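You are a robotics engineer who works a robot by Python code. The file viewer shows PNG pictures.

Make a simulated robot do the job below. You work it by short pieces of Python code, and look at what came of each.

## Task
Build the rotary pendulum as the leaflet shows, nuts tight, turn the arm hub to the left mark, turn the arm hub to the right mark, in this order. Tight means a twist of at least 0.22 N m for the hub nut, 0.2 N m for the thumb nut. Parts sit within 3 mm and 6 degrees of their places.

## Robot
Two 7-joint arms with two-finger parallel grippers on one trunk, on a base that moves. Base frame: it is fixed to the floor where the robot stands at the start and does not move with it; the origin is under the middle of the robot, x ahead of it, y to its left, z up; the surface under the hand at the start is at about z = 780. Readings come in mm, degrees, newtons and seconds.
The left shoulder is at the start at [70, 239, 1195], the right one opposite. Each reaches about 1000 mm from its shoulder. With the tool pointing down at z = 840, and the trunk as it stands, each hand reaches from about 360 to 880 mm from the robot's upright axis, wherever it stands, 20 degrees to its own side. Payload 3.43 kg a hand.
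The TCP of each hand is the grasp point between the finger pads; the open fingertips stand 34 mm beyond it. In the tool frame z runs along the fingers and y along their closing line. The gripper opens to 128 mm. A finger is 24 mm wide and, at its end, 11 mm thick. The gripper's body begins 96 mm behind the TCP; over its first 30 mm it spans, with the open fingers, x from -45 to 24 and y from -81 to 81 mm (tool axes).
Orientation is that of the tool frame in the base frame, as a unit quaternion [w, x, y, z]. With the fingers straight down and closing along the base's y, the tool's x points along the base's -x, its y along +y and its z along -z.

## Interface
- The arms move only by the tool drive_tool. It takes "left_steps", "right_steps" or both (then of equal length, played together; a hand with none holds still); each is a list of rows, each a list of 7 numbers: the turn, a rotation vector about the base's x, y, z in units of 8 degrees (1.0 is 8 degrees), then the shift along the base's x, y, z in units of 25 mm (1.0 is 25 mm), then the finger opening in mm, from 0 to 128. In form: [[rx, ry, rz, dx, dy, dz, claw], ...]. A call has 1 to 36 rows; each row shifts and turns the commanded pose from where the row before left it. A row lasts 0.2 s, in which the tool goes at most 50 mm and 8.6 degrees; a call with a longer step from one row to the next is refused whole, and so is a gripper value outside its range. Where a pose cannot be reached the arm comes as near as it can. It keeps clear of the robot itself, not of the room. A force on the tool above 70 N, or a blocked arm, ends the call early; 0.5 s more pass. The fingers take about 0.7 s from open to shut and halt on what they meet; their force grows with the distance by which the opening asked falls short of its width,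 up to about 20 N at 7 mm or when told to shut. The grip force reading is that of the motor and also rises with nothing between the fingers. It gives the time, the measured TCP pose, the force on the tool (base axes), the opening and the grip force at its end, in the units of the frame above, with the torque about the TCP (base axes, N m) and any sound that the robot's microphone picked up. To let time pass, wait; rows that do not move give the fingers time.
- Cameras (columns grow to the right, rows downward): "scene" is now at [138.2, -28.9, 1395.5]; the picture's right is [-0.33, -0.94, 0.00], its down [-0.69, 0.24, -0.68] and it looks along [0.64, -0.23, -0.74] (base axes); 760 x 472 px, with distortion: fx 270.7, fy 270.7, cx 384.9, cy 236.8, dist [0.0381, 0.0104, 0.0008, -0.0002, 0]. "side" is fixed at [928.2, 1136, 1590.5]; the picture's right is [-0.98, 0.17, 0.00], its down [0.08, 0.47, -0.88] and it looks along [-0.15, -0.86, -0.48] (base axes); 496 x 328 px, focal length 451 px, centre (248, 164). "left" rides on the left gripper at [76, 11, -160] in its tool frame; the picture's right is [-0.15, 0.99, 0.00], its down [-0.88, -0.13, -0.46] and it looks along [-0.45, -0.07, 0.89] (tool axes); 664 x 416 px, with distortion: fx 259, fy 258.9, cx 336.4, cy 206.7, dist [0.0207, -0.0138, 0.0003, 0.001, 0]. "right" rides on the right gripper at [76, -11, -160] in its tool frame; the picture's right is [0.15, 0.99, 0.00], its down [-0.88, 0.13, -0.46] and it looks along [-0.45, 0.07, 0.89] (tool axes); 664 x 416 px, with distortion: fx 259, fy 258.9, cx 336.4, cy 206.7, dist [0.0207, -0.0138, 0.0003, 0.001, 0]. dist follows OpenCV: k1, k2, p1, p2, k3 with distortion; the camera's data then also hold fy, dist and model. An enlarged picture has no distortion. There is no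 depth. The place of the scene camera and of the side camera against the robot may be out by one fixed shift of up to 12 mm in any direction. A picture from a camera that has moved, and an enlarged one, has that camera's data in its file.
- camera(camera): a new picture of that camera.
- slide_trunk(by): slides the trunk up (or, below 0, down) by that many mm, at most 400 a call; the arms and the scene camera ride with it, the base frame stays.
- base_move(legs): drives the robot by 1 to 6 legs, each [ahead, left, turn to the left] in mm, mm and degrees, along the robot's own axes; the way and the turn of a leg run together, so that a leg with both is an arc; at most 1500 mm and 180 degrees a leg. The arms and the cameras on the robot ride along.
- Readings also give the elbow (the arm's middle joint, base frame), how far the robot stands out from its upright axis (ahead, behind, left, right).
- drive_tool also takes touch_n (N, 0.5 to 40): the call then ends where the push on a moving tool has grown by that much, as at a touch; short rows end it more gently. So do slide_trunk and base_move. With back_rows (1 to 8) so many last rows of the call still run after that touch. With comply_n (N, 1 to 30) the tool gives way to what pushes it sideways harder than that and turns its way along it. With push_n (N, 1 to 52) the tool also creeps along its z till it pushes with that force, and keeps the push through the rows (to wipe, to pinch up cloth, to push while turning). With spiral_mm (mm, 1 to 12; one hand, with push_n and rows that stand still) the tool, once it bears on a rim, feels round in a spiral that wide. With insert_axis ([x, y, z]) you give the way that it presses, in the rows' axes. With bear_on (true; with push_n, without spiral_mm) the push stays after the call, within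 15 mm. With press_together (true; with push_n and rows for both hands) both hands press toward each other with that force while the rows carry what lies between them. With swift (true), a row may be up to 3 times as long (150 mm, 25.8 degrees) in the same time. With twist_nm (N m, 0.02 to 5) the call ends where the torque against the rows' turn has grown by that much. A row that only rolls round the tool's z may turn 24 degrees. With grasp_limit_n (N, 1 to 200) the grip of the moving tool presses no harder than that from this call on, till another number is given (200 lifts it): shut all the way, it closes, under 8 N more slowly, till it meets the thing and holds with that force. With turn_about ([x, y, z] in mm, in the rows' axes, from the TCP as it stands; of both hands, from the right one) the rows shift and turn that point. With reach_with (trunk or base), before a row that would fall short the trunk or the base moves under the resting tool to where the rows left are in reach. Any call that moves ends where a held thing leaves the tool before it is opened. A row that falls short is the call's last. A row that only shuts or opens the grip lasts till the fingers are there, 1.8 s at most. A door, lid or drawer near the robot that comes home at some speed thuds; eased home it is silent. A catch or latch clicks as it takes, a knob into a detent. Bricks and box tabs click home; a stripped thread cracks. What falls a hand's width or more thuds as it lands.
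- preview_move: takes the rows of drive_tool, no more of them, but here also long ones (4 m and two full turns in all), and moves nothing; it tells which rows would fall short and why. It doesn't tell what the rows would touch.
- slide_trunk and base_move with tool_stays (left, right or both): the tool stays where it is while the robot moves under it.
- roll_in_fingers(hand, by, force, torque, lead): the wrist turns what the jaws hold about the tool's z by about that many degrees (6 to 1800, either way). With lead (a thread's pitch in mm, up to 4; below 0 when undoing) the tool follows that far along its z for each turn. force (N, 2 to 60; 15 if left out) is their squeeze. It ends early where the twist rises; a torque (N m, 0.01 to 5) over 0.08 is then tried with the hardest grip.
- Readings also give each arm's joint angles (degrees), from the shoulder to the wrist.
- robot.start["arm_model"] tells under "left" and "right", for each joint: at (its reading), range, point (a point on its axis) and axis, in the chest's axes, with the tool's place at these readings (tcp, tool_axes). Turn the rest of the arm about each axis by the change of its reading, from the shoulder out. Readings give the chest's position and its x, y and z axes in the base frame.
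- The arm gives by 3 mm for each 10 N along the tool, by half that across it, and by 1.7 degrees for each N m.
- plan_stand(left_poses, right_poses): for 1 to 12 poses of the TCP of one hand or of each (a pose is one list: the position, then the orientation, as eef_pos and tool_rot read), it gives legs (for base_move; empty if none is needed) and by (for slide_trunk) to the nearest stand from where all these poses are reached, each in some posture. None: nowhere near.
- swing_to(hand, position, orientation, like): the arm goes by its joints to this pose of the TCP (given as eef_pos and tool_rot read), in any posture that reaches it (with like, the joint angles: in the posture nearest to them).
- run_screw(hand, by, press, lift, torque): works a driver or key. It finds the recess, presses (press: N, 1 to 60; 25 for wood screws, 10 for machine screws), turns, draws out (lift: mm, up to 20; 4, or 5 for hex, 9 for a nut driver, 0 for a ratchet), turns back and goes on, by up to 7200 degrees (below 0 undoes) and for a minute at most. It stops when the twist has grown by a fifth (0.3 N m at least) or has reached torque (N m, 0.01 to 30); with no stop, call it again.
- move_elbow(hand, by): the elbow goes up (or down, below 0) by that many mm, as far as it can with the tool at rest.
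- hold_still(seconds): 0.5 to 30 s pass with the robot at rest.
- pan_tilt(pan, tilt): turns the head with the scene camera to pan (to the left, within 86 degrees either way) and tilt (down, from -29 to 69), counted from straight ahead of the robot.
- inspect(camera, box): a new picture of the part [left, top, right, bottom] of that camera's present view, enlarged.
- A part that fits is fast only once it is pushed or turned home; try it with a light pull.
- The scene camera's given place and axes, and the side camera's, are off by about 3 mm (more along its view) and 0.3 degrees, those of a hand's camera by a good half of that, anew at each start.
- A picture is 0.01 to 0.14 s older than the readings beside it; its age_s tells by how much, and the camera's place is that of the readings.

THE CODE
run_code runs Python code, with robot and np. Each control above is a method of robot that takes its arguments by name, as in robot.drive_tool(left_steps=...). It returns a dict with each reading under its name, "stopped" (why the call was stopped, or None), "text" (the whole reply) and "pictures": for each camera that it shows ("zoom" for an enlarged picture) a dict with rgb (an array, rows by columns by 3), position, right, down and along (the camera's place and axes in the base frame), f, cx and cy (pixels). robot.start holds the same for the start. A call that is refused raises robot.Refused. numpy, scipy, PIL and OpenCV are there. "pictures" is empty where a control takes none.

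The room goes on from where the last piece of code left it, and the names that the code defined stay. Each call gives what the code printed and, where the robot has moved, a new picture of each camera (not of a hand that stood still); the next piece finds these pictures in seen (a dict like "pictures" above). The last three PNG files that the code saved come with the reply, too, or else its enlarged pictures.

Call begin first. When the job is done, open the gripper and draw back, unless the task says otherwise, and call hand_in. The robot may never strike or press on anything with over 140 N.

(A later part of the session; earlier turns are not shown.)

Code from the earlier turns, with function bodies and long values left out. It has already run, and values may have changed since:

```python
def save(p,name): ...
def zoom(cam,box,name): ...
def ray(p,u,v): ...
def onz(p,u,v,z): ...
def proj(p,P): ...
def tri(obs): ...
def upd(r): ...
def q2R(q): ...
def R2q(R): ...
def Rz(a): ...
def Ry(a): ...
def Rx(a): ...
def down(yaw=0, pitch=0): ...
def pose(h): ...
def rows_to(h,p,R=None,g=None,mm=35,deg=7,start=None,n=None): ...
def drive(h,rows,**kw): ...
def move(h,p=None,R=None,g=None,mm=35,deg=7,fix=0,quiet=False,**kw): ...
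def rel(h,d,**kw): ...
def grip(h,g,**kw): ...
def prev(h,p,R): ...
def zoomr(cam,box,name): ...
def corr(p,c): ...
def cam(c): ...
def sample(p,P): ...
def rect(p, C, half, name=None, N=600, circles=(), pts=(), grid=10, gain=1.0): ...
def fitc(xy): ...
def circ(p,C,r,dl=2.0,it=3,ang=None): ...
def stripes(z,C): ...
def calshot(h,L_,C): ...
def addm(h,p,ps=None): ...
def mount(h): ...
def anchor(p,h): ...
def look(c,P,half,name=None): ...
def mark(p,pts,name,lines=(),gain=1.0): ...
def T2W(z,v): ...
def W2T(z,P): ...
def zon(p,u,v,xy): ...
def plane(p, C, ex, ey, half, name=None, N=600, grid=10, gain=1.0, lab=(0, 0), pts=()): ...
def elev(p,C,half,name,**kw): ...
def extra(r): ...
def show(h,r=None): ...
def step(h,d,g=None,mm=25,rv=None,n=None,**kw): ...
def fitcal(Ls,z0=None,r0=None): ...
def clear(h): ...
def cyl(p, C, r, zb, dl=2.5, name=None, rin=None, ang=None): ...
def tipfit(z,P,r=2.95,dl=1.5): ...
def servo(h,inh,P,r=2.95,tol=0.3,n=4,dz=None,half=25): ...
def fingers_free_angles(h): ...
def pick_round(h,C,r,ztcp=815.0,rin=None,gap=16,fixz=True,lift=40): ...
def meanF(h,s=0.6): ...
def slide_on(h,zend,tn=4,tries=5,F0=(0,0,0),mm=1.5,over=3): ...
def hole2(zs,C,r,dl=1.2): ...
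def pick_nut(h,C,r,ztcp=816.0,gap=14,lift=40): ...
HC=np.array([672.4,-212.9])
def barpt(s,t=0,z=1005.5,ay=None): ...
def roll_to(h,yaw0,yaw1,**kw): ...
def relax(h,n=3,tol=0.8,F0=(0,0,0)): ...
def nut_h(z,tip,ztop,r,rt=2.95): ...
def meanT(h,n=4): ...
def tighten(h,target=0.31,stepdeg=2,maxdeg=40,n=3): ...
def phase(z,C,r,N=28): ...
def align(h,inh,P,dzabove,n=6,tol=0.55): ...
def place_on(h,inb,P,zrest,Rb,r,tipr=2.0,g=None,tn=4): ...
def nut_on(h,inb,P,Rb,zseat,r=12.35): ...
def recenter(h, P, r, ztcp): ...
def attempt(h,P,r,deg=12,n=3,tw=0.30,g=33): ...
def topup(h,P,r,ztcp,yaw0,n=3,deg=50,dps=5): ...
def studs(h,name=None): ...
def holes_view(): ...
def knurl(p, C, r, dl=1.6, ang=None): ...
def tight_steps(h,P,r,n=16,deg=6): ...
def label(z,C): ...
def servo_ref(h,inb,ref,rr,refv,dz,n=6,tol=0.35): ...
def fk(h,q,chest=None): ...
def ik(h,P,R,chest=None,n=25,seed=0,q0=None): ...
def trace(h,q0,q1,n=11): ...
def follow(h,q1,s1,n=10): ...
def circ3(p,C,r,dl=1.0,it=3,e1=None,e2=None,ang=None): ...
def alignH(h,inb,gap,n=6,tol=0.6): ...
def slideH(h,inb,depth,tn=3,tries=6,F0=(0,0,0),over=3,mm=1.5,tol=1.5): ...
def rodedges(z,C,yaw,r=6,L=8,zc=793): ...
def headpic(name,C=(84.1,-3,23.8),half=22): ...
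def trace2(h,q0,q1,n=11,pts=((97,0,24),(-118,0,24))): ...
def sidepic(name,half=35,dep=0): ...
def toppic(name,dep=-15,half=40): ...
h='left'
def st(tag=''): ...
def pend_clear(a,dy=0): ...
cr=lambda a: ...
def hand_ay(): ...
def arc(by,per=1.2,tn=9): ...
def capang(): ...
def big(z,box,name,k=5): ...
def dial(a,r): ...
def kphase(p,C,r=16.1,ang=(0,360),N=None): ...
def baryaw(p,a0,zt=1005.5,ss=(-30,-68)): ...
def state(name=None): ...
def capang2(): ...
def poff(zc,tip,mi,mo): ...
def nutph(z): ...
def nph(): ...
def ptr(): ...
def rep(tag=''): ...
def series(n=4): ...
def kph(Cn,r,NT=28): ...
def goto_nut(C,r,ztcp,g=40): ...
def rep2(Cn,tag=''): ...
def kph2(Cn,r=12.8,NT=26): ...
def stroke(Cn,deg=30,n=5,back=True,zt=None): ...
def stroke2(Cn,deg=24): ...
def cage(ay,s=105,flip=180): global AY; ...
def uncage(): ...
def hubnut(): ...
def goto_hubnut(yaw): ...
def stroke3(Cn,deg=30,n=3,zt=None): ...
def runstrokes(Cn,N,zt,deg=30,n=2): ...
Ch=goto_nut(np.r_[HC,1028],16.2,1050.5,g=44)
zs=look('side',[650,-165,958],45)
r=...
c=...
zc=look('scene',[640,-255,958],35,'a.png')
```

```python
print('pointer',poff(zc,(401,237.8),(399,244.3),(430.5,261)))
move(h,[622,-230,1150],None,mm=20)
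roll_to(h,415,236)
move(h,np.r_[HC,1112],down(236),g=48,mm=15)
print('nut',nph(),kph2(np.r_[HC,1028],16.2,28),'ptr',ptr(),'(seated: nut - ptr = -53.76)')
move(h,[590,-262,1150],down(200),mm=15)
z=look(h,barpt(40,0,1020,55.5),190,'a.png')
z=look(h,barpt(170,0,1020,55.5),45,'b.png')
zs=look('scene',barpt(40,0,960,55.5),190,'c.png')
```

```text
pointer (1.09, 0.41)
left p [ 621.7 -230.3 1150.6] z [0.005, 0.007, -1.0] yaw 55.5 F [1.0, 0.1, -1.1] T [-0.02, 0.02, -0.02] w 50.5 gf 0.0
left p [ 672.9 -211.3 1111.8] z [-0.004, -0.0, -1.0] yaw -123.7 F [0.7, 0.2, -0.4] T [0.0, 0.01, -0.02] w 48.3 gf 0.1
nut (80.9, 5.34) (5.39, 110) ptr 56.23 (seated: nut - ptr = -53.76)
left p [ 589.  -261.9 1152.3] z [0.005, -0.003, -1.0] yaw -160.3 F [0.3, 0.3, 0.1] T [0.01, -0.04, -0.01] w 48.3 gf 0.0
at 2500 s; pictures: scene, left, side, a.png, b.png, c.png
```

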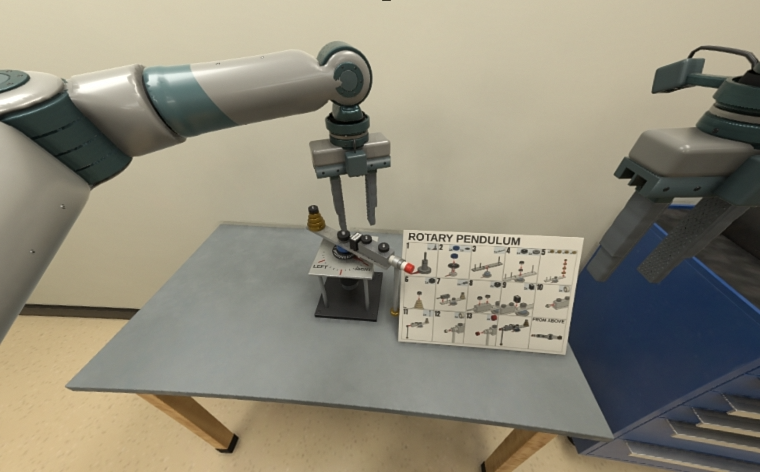

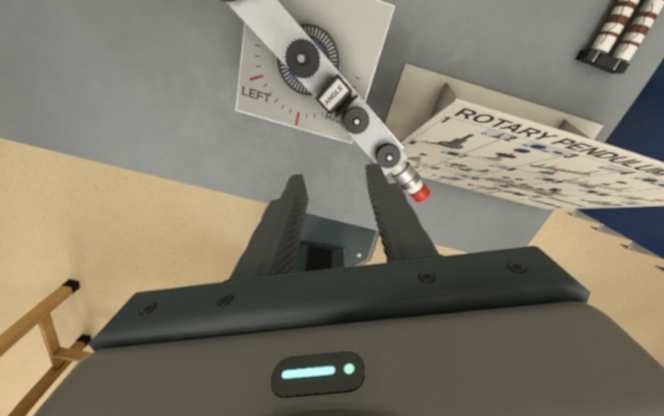

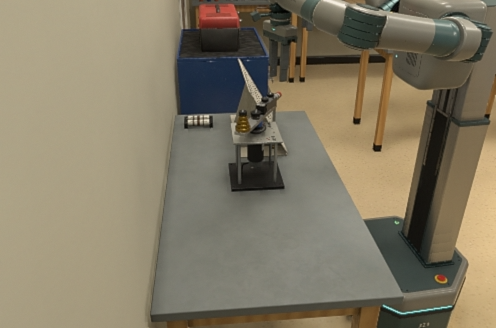

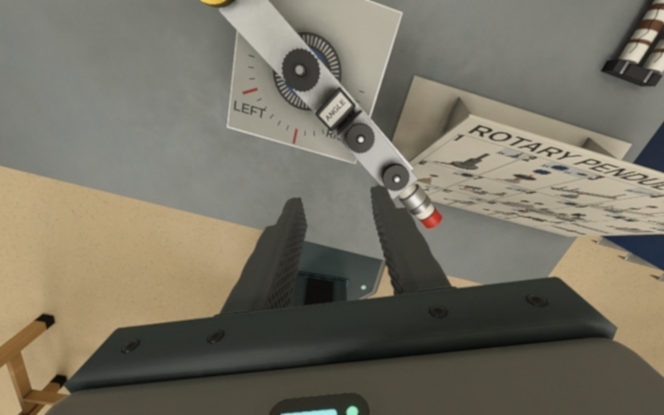

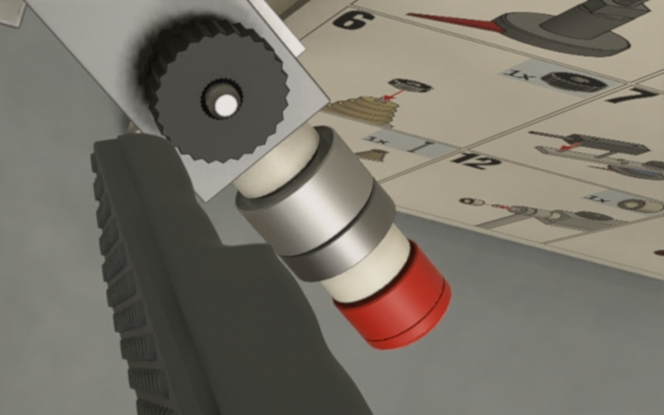

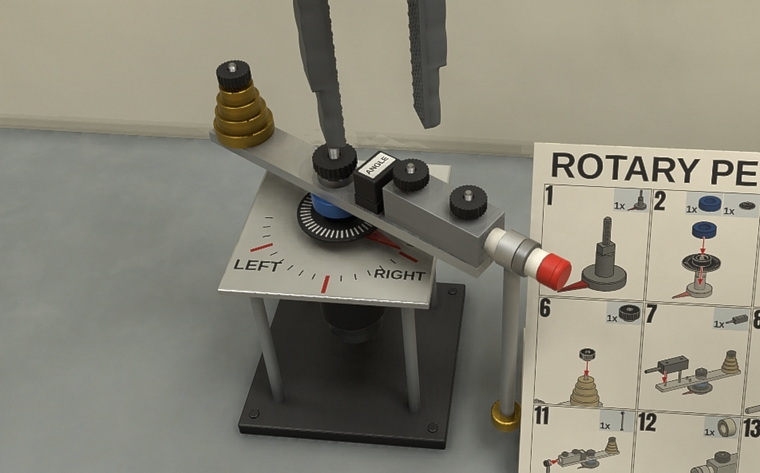

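```python
cage(55.6,105,180); c0_=capang2()[0]; print('cap2',c0_,'ptr',ptr())
for k in range(5):
    arc(2.0 if k==0 else 0.7,per=0.5); c=capang2()[0]; p_=ptr(); print('  cap2',c,'ptr',p_)
    if c-p_>0.5: break
arc(-1.0,per=0.5); uncage()
goto_hubnut(238)
grip(h,36); grip(h,0); relax(h); rep('gripped')
for k in range(12):
    step(h,[0,0,0],rv=[0,0,-1.5]); s=series(2); n1=nph()[1]; p_=ptr(); print(k,s,'yaw %.1f'%hand_ay()[2],'nut',n1,'ptr',p_,'cap2',capang2()[0],'rel %.2f'%((n1-p_+53.76+6)%12.857-6))
    if min(s[0][1:])>0.25: break
grip(h,44); rep('open')
step(h,[0,0,30],mm=6); step(h,[0,0,70],mm=15)
```

```text
left p [ 613.2 -299.  1033.1] z [0.0, 0.0, -1.0] yaw -124.6 F [0.1, 0.4, -0.4] T [0.0, 0.03, -0.01] w 48.3 gf 0.0
cap2 54.7 ptr 56.12
hand at [  57.3  105.  -122.6 1032.2] F [-1.5, 3.0, 0.2] T [0.06, 0.05, -0.06]
  cap2 55.45 ptr 56.12
hand at [  58.5  104.4 -122.1 1032.6] F [-1.5, 0.8, -1.1] T [0.0, 0.03, 0.0]
  cap2 55.97 ptr 56.22
hand at [  58.6  104.5 -121.3 1032.5] F [-2.0, 0.9, -1.0] T [0.03, 0.04, -0.05]
  cap2 56.71 ptr 56.18
hand at [  57.9  104.6 -122.1 1032.1] F [0.0, 0.2, 1.3] T [0.02, 0.01, 0.0]
at nut [ 672.07 -212.09 1028.  ] 16.15 [-0.57  0.14 22.89]
left p [ 672.7 -212.2 1050.9] z [-0.004, -0.005, -1.0] yaw -122.2 F [0.7, 0.1, -0.4] T [0.0, -0.01, -0.03] w 35.5 gf 0.0
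left p [ 672.3 -212.  1050.9] z [-0.004, -0.005, -1.0] yaw -122.2 F [-0.7, 0.9, -0.2] T [-0.04, 0.15, 0.01] w 32.8 gf 20.0
  F [-1.26  0.64  0.25]
  F [-1.12  0.34 -0.06]
  F [-1.24  0.11  0.  ]
gripped yaw -122.2 nut -6.08 cap 57.02 ptr 56.24
0 ([0.32, 0.12, 0.1], array([-0.2,  0. ,  0.3])) yaw -123.4 nut 5.65 ptr 56.22 cap2 56.51 rel 3.19
1 ([0.2, 0.14, 0.08], array([-1.4, -0.2,  0.1])) yaw -125.0 nut 4.62 ptr 56.18 cap2 56.07 rel 2.20
2 ([0.3, 0.14, 0.06], array([-0.9,  2.5,  0.5])) yaw -126.3 nut 3.8 ptr 56.13 cap2 55.62 rel 1.43
3 ([0.29, 0.13, 0.09], array([-0.8,  2.4, -0.5])) yaw -127.9 nut 2.41 ptr 56.02 cap2 54.94 rel 0.15
4 ([0.39, 0.35, 0.25], array([-1.6,  2.2, -0.2])) yaw -129.1 nut 2.32 ptr 55.99 cap2 54.75 rel 0.09
5 ([0.31, 0.28, 0.27], array([ 1.2,  2. , -0.1])) yaw -130.7 nut 2.17 ptr 55.98 cap2 54.7 rel -0.05
left p [ 673.2 -212.5 1051.5] z [-0.002, -0.005, -1.0] yaw -131.2 F [0.0, -1.5, -0.1] T [-0.04, 0.01, 0.02] w 43.5 gf 0.2
open yaw -131.2 nut 2.22 cap 54.7 ptr 55.95
at 2538 s; pictures: scene, left, side, 4442_zoom.png, 4444_zoom.png, 4446_zoom.png
```

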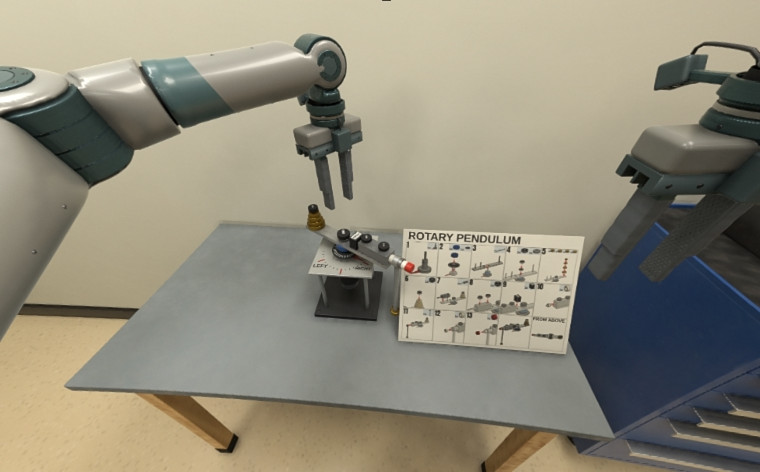

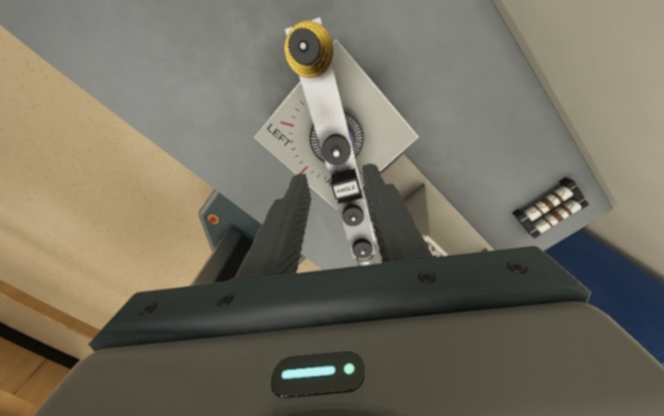

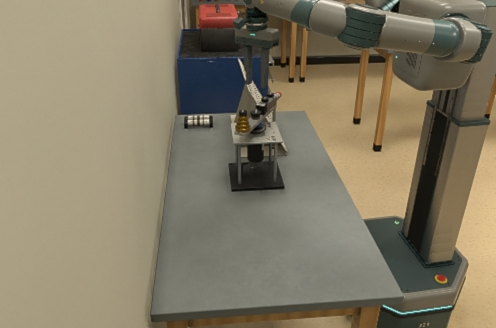

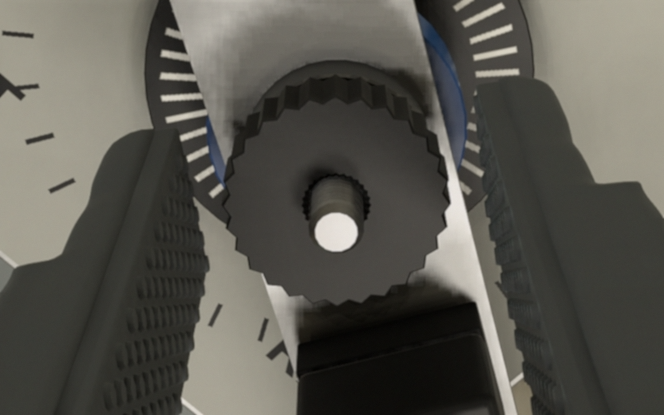

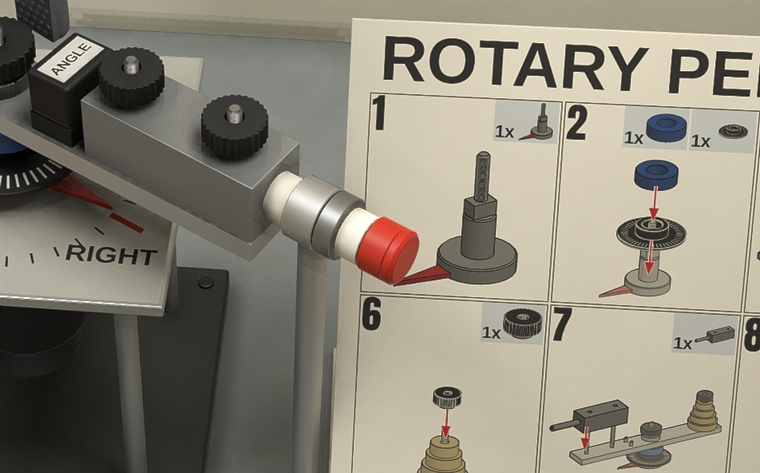

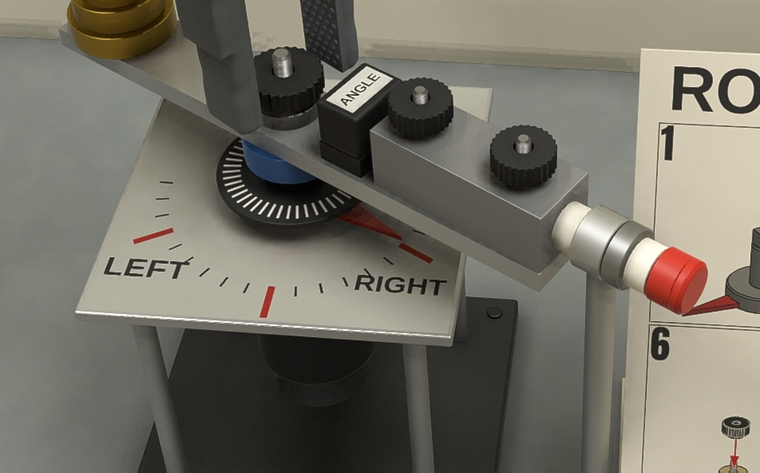

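```python
print('nut',nph()); upd(robot.hold_still(seconds=15)); print('nut after 15 s',nph(),'ptr',ptr())
move(h,[520,-20,1200],down(200),g=80,mm=25)
r=upd(robot.base_move(legs=[[-120,0,0]])); extra(r)
upd(robot.hold_still(seconds=5)); show('left'); show('right')
zc=look('scene',[640,-255,958],35,'a.png')
zq=look('scene',[620,-420,920],330,'b.png')
zs=look('side',[650,-230,950],170,'c.png'); print('ptr',ptr())
```

```text
nut (82.4, 2.07)
nut after 15 s (82.2, 2.1) ptr 55.94
left p [ 520.5  -18.2 1200.5] z [0.003, -0.004, -1.0] yaw -159.9 F [-0.4, 0.3, 0.0] T [0.02, -0.04, 0.01] w 79.7 gf 0.0
left p [ 401.4  -19.9 1199.3] z [0.003, -0.004, -1.0] yaw -160.0 F [0.6, 0.1, 0.2] T [-0.04, 0.0, 0.03] w 79.7 gf 0.1
right p [ 267.4 -623.6 1228.9] z [0.0, 0.002, -1.0] yaw 179.9 F [1.0, -0.1, 0.3] T [0.01, -0.01, 0.03] w 50.5 gf 0.0
ptr 55.91
at 2563 s; pictures: scene, right, left, side, a.png, b.png, c.png
```

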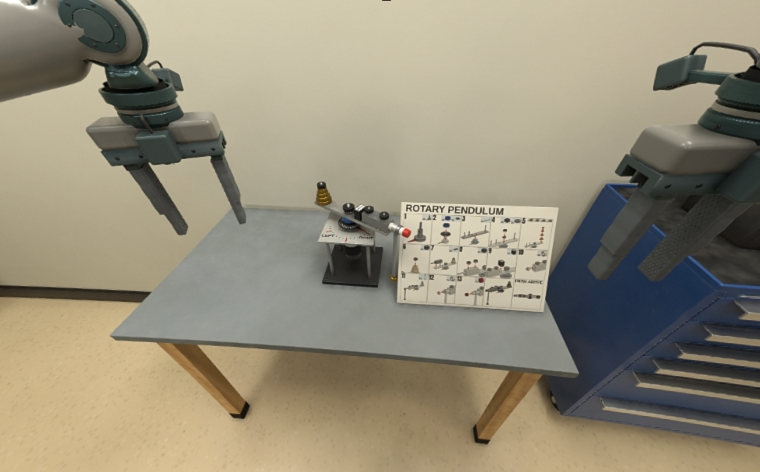

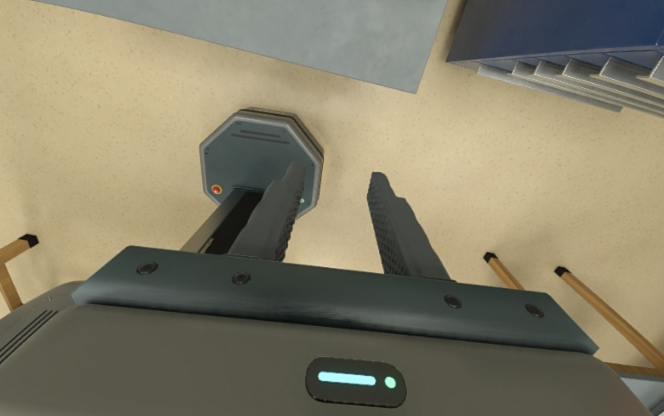

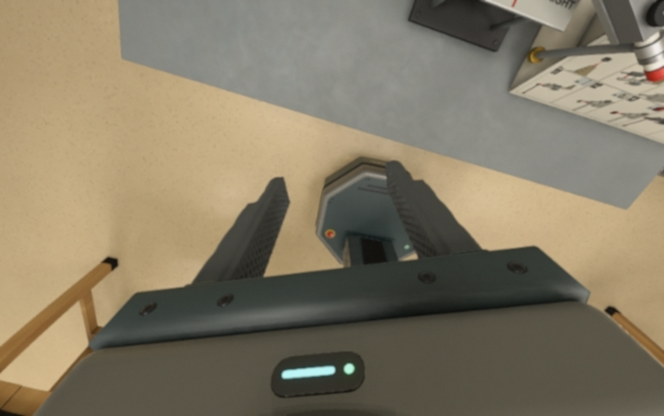

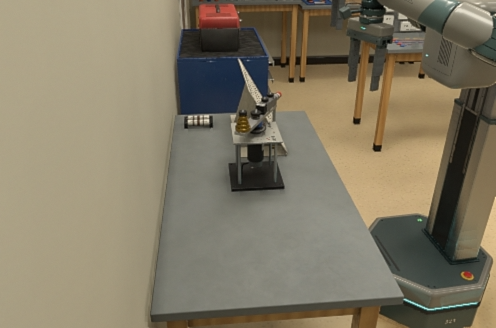

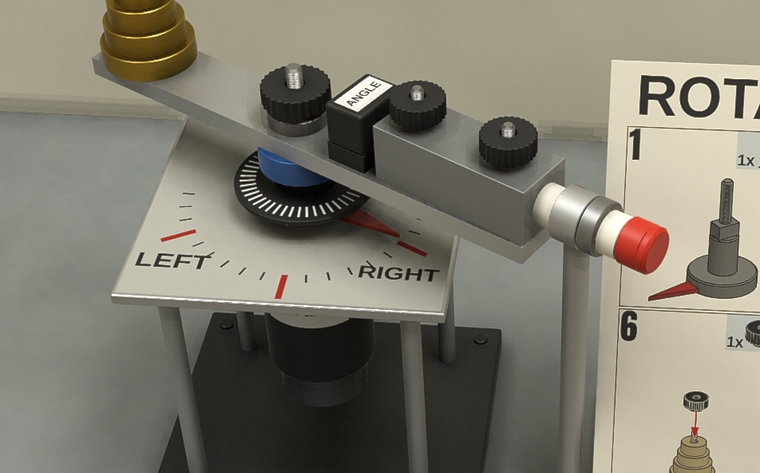

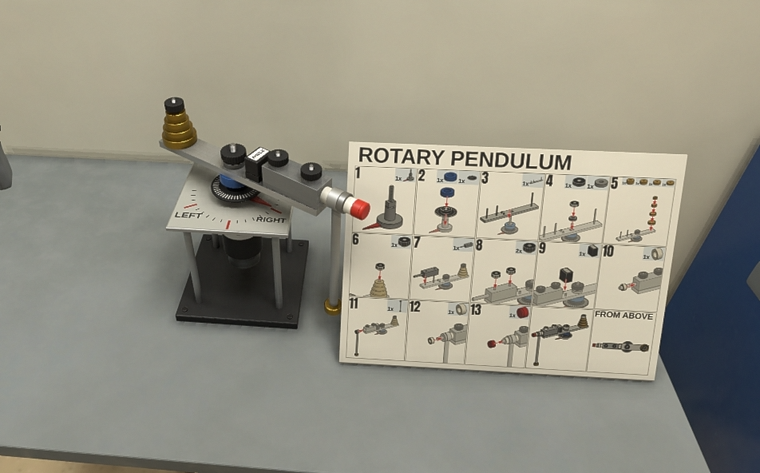

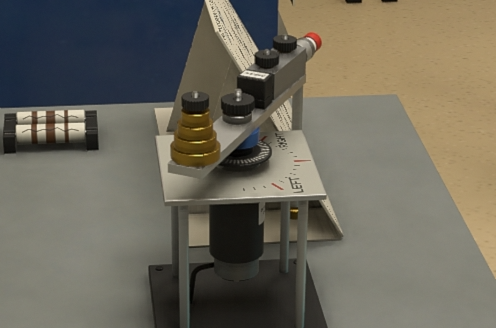

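Request:
hand_in()

```text
Handed in.
```

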